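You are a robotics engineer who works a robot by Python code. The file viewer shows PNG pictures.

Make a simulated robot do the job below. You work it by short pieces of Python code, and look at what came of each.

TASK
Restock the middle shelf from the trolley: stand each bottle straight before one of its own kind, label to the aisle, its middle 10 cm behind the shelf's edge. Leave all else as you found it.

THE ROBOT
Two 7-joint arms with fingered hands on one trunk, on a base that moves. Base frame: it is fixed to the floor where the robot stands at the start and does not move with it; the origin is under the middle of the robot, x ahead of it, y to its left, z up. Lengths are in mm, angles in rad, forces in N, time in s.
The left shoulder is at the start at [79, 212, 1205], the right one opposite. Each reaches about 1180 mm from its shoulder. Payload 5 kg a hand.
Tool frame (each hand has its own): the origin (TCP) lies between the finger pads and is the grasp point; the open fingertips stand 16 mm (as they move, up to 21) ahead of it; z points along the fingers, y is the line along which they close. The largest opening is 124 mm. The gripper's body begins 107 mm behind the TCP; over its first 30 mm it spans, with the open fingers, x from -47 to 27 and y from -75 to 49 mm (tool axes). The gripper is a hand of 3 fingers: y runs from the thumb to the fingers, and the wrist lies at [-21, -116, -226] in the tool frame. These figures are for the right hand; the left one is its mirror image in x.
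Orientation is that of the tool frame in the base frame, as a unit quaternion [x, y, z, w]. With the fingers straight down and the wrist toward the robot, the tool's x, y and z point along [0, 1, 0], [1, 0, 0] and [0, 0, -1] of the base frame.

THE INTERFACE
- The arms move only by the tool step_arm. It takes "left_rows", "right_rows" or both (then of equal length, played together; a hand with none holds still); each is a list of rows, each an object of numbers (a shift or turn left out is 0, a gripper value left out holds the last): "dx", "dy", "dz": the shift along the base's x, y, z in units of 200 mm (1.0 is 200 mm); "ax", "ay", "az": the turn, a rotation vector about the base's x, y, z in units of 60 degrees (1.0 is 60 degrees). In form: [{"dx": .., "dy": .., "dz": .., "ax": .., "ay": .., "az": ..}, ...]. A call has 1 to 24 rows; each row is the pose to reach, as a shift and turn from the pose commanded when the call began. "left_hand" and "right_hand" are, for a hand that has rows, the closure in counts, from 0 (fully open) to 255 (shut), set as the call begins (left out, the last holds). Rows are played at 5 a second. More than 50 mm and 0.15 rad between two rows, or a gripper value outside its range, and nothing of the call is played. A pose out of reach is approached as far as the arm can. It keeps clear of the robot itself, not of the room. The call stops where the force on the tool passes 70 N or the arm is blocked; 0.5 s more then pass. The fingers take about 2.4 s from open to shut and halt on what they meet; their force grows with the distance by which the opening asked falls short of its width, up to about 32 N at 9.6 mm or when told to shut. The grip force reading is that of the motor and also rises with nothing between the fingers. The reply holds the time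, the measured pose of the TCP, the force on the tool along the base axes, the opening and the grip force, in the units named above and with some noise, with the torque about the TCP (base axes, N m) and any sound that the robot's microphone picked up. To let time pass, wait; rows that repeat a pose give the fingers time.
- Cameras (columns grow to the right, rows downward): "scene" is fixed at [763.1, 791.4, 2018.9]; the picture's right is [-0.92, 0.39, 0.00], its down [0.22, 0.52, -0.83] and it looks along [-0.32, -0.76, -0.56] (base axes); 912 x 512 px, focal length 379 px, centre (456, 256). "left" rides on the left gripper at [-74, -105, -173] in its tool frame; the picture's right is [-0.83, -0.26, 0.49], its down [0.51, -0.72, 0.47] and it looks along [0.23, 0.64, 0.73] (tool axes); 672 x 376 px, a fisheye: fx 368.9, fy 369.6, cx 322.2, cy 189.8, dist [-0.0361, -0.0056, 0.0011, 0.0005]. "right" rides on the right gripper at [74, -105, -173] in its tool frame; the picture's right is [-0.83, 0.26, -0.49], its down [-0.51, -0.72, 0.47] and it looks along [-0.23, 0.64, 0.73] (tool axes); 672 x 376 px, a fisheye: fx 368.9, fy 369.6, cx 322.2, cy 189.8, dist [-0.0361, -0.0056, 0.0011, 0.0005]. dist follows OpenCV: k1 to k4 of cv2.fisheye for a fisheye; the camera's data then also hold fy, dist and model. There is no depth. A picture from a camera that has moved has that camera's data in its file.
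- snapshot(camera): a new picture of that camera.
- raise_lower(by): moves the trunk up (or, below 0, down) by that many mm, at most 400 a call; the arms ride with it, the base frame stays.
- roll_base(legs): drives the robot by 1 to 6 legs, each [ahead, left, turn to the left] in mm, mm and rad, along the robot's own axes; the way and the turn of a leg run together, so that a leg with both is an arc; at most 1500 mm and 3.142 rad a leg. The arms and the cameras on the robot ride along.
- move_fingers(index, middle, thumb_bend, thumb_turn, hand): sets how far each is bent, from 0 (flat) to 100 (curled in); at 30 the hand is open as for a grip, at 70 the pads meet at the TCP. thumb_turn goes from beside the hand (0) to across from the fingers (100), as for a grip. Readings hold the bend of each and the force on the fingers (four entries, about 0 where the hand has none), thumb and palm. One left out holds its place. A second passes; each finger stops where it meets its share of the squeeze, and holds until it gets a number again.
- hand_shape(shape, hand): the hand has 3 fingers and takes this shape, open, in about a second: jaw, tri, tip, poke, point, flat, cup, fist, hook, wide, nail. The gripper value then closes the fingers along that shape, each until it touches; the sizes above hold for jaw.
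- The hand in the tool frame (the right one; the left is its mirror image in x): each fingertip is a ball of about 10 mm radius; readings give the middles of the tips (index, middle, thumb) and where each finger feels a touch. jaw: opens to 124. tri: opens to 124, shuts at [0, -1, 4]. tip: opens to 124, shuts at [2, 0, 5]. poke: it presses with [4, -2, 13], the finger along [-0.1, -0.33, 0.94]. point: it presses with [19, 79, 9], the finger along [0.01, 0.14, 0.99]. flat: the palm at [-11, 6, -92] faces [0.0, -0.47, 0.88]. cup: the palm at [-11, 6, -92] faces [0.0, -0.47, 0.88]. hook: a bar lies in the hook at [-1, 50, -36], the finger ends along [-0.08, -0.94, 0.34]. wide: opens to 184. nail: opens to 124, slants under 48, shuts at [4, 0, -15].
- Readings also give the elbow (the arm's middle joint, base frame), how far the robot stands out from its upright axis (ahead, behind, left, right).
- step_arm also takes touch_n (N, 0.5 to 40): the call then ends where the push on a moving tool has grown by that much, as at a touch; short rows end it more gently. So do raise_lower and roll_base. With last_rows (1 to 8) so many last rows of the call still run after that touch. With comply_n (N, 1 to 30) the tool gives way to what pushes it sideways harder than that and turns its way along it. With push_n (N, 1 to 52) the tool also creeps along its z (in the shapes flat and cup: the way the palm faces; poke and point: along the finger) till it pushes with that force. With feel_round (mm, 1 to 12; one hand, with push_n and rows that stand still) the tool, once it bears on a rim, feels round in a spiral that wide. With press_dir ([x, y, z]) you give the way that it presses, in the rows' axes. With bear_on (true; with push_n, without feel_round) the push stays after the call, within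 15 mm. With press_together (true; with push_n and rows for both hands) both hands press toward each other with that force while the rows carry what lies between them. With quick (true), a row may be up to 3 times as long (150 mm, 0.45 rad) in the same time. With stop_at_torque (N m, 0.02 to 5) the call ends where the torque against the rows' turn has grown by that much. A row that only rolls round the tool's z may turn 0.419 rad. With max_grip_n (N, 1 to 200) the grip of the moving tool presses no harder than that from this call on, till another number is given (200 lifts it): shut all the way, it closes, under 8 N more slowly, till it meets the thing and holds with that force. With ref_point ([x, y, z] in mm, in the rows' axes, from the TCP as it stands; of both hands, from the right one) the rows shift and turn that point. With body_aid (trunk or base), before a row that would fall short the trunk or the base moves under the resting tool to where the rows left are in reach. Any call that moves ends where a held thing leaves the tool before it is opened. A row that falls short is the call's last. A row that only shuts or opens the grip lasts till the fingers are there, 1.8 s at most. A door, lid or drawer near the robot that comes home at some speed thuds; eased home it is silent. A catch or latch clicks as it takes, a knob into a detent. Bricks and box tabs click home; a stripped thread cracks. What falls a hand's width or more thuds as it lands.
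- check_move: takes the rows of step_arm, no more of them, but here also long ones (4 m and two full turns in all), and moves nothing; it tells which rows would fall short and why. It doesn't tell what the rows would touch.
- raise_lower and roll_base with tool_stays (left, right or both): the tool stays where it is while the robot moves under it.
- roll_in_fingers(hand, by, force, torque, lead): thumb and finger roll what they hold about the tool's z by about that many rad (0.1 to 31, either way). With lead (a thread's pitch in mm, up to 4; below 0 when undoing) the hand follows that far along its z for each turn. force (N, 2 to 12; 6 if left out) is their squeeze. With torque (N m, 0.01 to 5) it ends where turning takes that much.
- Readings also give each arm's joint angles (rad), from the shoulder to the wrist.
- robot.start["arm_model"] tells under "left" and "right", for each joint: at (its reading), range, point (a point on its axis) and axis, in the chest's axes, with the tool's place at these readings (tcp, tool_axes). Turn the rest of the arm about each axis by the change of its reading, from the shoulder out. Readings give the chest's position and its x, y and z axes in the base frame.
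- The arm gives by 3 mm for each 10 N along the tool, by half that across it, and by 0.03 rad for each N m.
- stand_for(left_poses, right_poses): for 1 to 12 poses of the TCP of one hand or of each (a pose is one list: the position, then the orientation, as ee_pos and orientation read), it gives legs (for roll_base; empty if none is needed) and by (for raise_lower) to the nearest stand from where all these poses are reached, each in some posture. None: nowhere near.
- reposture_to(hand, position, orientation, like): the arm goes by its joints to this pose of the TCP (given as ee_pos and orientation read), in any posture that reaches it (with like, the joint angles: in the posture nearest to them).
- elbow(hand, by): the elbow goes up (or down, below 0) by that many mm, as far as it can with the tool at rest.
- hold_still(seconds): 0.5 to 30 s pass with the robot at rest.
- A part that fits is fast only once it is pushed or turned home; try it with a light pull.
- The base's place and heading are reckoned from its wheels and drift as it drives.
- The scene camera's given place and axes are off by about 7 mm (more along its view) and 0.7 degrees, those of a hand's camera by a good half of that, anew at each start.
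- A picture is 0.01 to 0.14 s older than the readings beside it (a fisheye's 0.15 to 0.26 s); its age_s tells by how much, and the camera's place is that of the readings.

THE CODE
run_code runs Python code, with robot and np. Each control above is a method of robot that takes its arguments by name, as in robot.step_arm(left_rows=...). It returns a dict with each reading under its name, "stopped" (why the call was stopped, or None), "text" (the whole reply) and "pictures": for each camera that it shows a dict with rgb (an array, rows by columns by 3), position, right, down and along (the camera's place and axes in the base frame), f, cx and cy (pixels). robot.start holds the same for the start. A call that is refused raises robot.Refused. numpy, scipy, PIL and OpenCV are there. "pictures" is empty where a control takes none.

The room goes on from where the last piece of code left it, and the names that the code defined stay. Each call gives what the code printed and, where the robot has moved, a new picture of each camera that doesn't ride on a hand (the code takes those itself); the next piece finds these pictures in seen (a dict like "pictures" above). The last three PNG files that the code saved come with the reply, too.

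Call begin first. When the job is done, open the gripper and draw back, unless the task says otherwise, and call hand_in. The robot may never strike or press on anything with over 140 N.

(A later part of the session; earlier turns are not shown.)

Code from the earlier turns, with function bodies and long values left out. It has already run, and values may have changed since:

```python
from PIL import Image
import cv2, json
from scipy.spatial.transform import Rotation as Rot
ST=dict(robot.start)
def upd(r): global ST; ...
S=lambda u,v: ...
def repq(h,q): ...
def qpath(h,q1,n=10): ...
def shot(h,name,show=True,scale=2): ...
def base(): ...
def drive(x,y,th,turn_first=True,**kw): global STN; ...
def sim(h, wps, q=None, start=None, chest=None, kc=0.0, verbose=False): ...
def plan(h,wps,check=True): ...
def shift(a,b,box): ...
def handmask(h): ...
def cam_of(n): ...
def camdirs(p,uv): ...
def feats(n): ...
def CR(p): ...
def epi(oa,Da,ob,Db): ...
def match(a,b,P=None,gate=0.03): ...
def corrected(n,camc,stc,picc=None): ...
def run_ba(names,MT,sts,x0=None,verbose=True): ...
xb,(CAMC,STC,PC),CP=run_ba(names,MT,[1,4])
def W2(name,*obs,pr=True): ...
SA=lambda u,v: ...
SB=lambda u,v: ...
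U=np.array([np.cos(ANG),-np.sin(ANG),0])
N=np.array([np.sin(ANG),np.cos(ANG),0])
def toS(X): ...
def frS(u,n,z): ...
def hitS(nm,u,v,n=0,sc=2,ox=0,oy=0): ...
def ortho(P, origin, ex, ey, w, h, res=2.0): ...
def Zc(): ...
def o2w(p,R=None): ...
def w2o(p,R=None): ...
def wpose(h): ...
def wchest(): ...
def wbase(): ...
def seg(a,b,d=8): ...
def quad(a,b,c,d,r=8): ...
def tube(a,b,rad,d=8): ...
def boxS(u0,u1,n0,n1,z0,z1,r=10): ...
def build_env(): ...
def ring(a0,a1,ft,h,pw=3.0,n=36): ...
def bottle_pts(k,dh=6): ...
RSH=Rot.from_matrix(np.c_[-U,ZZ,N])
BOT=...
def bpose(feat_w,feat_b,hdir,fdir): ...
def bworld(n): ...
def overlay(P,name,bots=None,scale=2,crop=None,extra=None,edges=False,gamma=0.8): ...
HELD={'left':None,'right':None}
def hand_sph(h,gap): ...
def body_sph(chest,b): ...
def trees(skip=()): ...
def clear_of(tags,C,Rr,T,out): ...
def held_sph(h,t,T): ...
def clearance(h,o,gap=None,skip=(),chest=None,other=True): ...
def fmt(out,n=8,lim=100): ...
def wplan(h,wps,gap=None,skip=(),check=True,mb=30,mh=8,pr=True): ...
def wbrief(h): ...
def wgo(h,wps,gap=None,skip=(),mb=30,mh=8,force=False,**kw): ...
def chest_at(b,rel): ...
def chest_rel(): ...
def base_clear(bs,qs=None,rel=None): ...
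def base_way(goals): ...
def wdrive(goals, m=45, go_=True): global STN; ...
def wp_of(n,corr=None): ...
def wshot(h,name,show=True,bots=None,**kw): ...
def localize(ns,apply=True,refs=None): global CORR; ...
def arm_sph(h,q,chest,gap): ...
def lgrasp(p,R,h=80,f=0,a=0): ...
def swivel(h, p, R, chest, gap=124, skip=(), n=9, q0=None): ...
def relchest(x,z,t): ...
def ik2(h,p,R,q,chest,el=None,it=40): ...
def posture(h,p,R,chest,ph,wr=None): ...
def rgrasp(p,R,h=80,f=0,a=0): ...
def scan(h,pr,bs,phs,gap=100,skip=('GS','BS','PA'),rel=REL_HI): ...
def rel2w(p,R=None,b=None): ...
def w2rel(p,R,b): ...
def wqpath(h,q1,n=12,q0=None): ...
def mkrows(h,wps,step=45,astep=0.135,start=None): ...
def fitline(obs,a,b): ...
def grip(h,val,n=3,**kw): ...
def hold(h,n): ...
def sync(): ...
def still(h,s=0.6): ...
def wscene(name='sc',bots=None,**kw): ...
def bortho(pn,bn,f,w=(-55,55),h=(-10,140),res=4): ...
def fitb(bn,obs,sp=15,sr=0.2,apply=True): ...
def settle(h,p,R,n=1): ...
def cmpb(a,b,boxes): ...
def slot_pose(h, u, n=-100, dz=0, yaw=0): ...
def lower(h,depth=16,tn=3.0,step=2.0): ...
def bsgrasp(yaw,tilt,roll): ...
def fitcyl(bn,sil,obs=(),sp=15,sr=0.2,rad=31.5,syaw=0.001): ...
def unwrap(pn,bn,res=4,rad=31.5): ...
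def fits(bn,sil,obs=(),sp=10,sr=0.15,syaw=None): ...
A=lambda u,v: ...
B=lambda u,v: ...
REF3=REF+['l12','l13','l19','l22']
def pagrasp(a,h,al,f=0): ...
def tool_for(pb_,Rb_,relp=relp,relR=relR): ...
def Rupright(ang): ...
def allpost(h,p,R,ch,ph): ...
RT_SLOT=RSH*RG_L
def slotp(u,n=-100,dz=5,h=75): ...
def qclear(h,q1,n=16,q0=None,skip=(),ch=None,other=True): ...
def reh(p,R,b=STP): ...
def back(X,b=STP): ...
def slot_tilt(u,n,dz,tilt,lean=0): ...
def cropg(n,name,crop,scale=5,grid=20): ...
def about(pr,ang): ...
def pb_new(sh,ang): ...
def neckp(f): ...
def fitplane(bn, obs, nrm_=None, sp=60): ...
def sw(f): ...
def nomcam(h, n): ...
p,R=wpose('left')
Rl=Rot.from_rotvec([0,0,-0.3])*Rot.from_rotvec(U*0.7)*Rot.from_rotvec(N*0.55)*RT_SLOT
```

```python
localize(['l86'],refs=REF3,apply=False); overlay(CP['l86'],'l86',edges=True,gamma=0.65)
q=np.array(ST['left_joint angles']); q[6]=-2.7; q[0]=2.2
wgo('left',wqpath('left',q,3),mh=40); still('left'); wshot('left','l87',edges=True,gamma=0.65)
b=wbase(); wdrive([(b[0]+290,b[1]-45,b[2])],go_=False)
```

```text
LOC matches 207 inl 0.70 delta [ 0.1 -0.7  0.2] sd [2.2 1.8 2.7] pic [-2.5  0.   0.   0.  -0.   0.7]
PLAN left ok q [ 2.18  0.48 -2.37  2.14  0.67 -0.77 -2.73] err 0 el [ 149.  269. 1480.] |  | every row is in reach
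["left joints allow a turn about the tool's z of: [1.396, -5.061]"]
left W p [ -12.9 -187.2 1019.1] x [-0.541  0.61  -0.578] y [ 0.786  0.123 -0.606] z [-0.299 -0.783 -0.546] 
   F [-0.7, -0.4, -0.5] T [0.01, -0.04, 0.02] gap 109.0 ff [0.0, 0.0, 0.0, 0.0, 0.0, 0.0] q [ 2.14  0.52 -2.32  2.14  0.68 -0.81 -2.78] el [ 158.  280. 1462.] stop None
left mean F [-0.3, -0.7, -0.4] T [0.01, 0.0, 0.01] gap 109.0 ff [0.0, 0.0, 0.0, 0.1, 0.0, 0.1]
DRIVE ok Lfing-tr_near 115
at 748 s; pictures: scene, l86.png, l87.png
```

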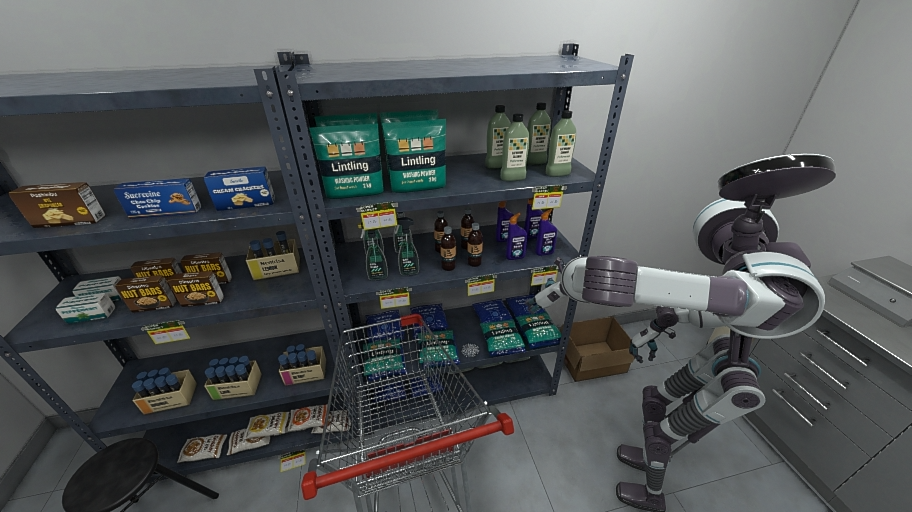

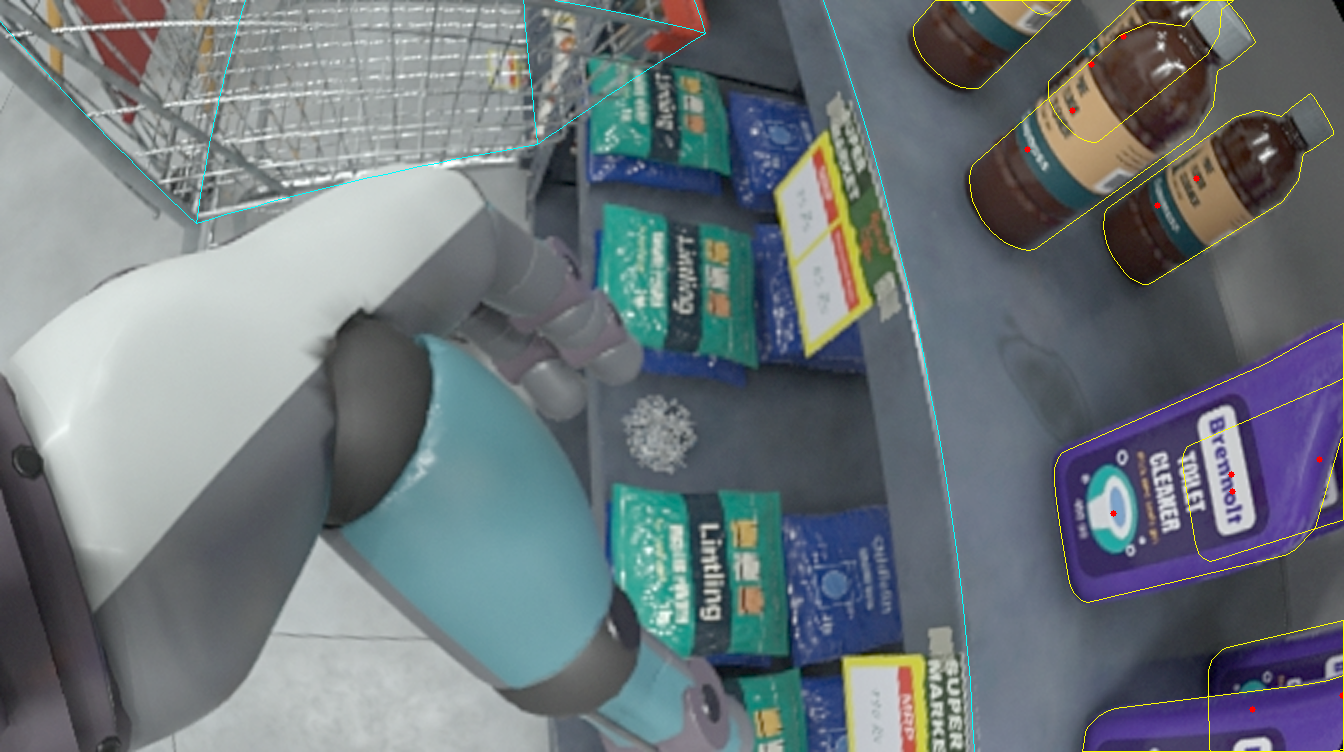

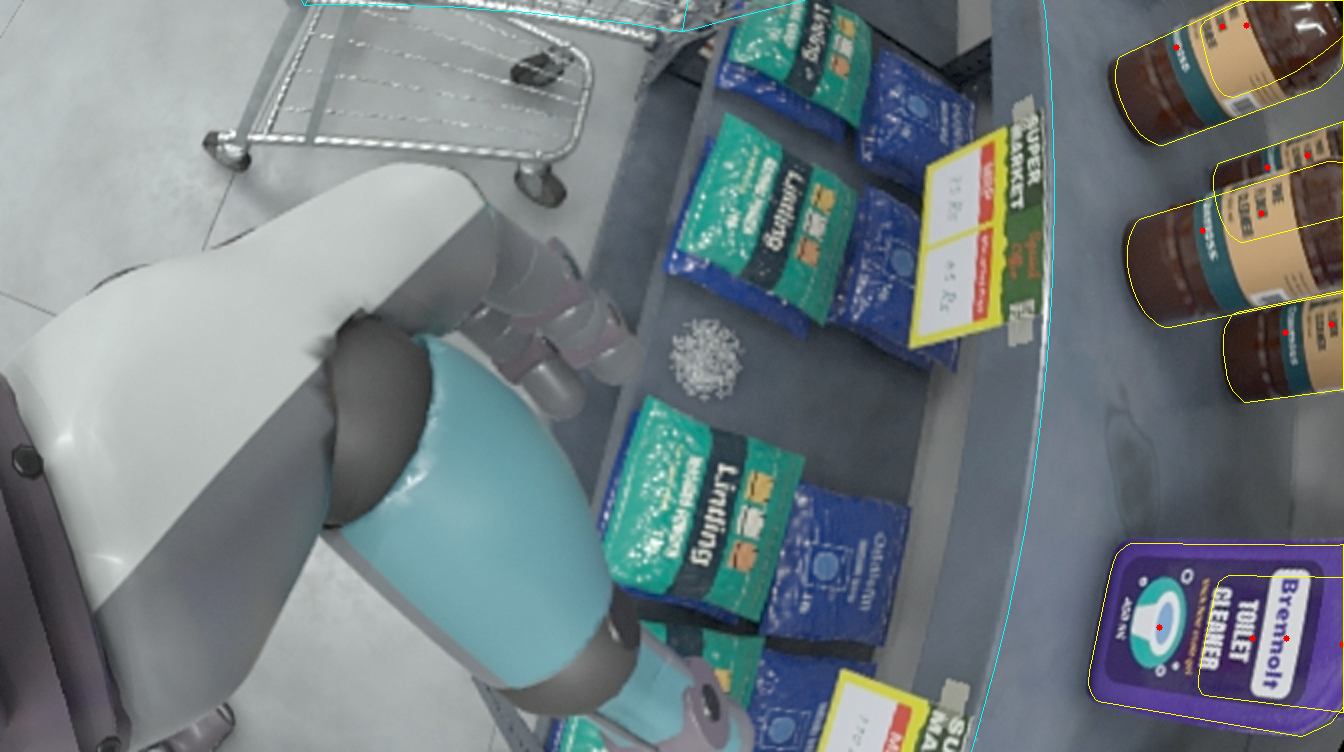

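```python
Rl2=Rot.from_rotvec([0,0,-0.1])*Rot.from_rotvec(U*0.45)*Rot.from_rotvec(N*0.45)*RT_SLOT
wgo('left',[(frS(60,190,1120),Rl2)],mh=40)
b=wbase(); wdrive([(b[0]+400,b[1]-60,b[2])]); still('left')
wshot('left','l88',show=False); localize(['l88'],refs=REF3+['l86','l87']); overlay(CP['l88'],'l88',edges=True,gamma=0.65); wbrief('left')
```

```text
PLAN left ok q [ 2.24  0.64 -2.32  2.23  0.36 -0.89 -2.78] err 0 el [ 163.  345. 1491.] |  | every row is in reach
["left joints allow a turn about the tool's z of: [1.222, -5.411]"]
left W p [  28.3 -182.6 1118.2] x [-0.309  0.501 -0.808] y [ 0.919 -0.063 -0.39 ] z [-0.246 -0.863 -0.441] 
   F [0.3, 0.3, -0.4] T [-0.01, 0.0, 0.04] gap 109.0 ff [0.0, 0.0, 0.1, 0.1, 0.0, 0.0] q [ 2.23  0.64 -2.31  2.23  0.37 -0.89 -2.8 ] el [ 164.  346. 1491.] stop None
DRIVE ok 
base W [-52.716 214.606  -0.753] stopped None []
left mean F [-0.5, 0.0, 0.5] T [0.0, 0.02, -0.02] gap 109.0 ff [0.0, 0.0, 0.1, 0.0, 0.0, 0.1]
LOC matches 261 inl 0.55 delta [-1.4 -1.7 -2.2] sd [1.5 1.6 2.3] pic [-1.2  1.4 -0.  -0.  -0.  -0.3]
left W p [ 429.4 -247.6 1117.8] x [-0.309  0.5   -0.809] y [ 0.919 -0.062 -0.39 ] z [-0.245 -0.864 -0.441] 
   F [-0.3, -0.1, 0.6] T [0.03, 0.02, 0.07] gap 109.0 ff [0.0, 0.0, 0.0, 0.0, 0.0, 0.0] q [ 2.23  0.65 -2.31  2.23  0.37 -0.89 -2.8 ] el [ 566.  281. 1488.] stop None
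at 754 s; pictures: scene, l88.png
```

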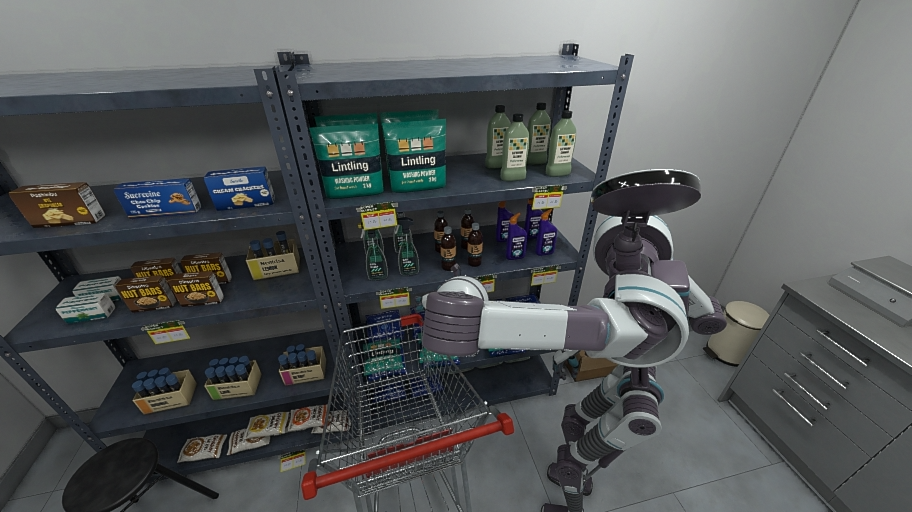

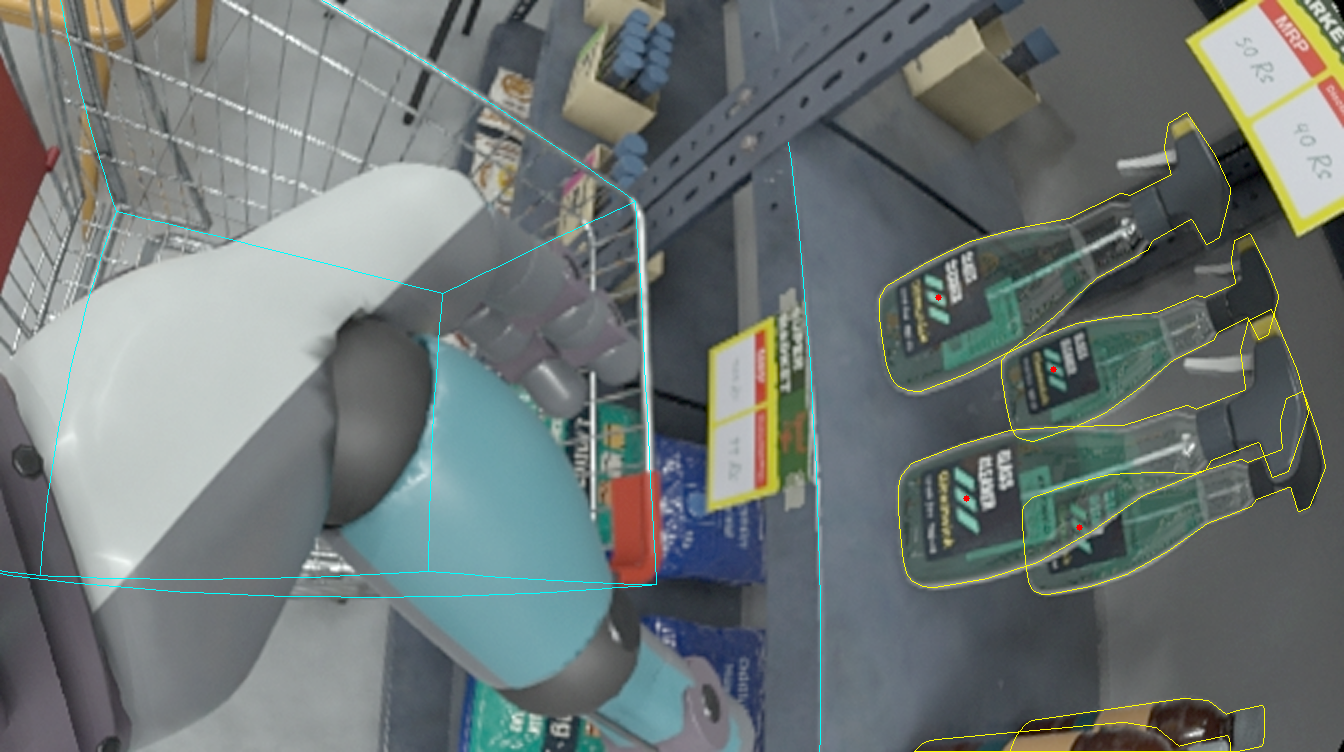

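```python
wdrive([(-300,400,-0.7),(-450,600,-0.6)])
grip('left',0,3)
print(fmt(clearance('right',[(np.array(ST['right_joint angles']),)],124),5,300))
p,R=wpose('right'); t,T=w2rel(p,R,wbase()); wgo('right',[rel2w(t+[120,-90,120],T)])
grip('right',0,8)
upd(robot.hold_still(seconds=2.0))
q_=wscene('sc',bots=[],scale=3,crop=(290,150,640,330))
a=CP['s2']['rgb'].astype(np.float32); b=q_['rgb'].astype(np.float32)
b*=np.median(a[:150,:600]/np.maximum(b[:150,:600],1))
d=cv2.GaussianBlur(np.abs(a-b).max(2),(0,0),1.0)
out=np.concatenate([a,np.repeat(np.clip(d*5,0,255)[...,None],3,2)],0).astype(np.uint8)
Image.fromarray(cv2.resize(out,None,fx=1.3,fy=1.3)).save('diff.png')
```

```text
DRIVE ok 
base W [-300.616  402.884   -0.695] stopped None []
base W [-452.14   594.924   -0.607] stopped None []
left gap 119.2 gf 0.1 ff [0.0, 0.1, 0.1, 0.0, 0.0, 0.1] F [0.1, 0.3, 0.1] T [0.02, 0.01, 0.0] tips [[-8.5, 72.3, 4.2], [16.0, 72.0, 5.3], [-0.4, -72.6, 1.7]] stop None

PLAN right ok q [-0.48  0.46  0.19  2.25  0.56 -1.23  0.03] err 0 el [-886.  375. 1007.] |  | every row is in reach
["right joints allow a turn about the tool's z of: [1.047, -3.84]"]
right W p [-447.6  189.1  712.4] x [0.475 0.874 0.101] y [ 0.843 -0.419 -0.338] z [-0.253  0.246 -0.936] 
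   F [-0.6, 0.8, -0.5] T [0.0, -0.03, -0.02] gap 19.8 ff [0.1, 0.0, 0.0, 0.0, 0.0, 0.0] q [-0.48  0.44  0.2   2.25  0.56 -1.25  0.02] el [-882.  379. 1002.] stop None
right gap 116.9 gf 0.1 ff [0.0, 0.1, 0.0, 0.0, 0.0, 0.0] F [0.4, 0.0, -0.1] T [-0.03, -0.01, 0.01] tips [[7.4, 65.7, 6.3], [-15.9, 71.4, 5.6], [0.0, -72.1, 2.1]] stop None
at 771 s; pictures: scene, sc.png, diff.png
```

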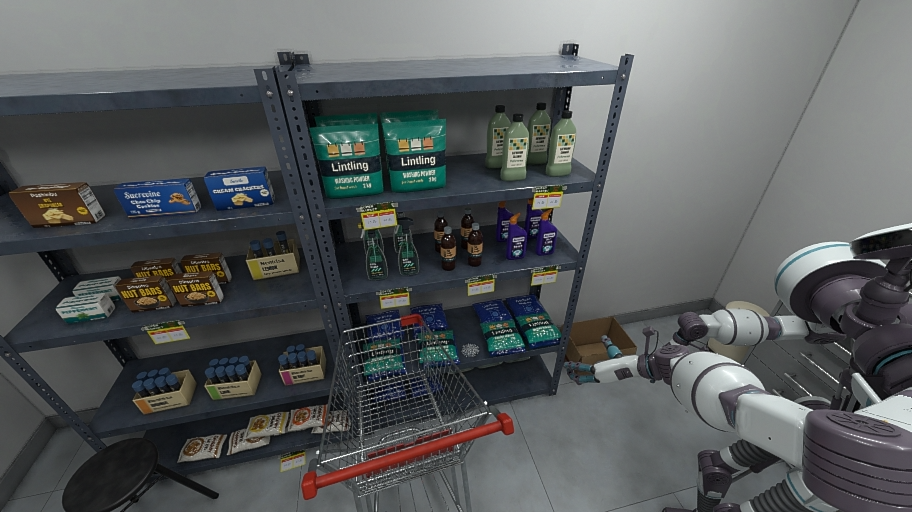

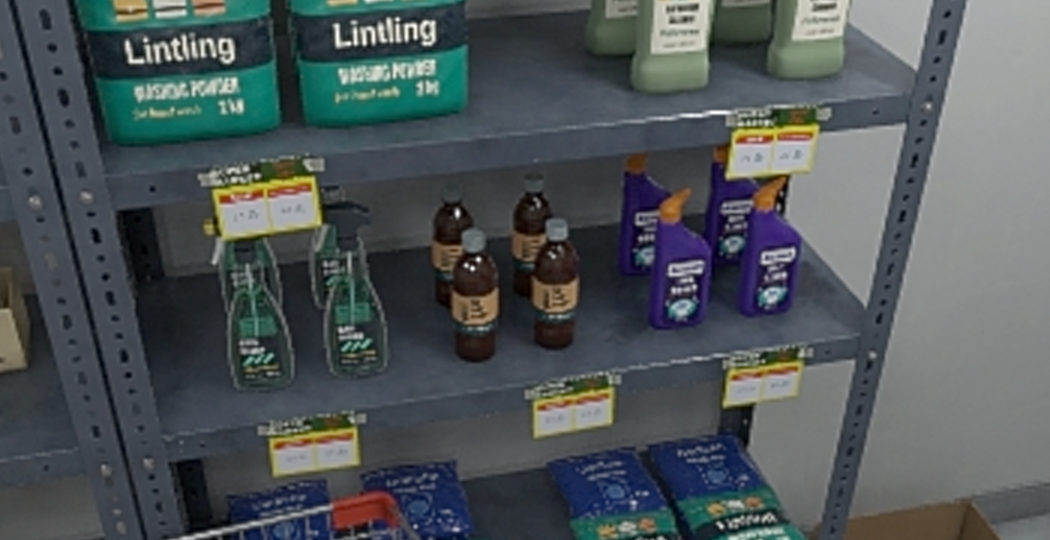

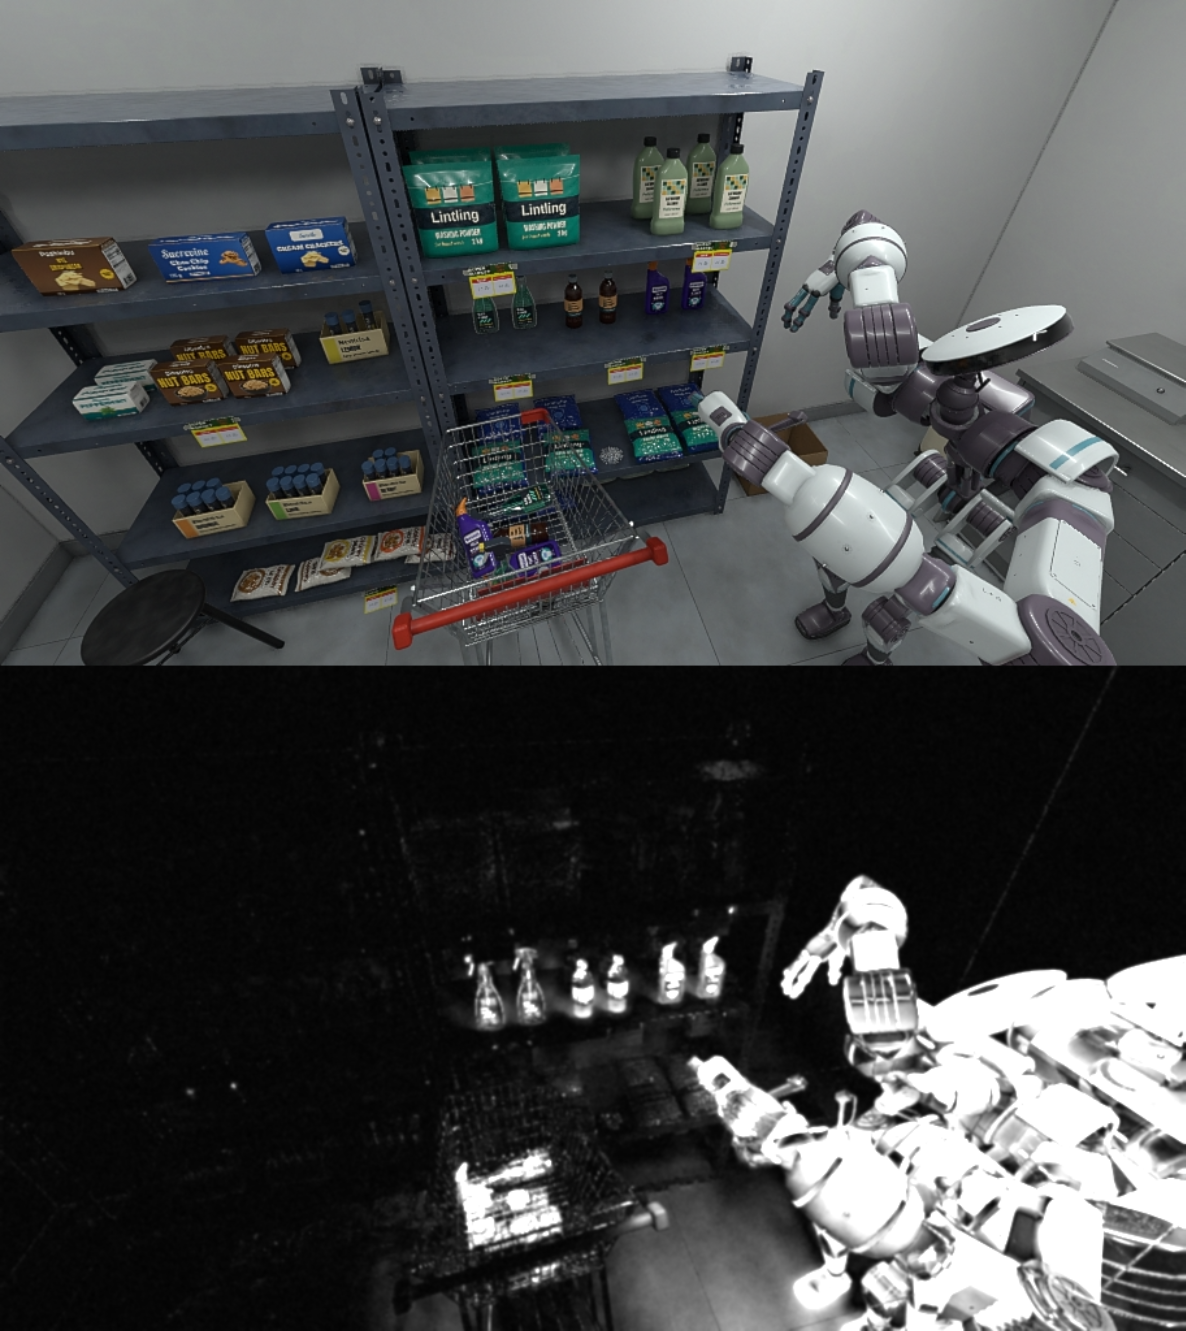

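Request:
hand_in()

```text
Handed in.
```

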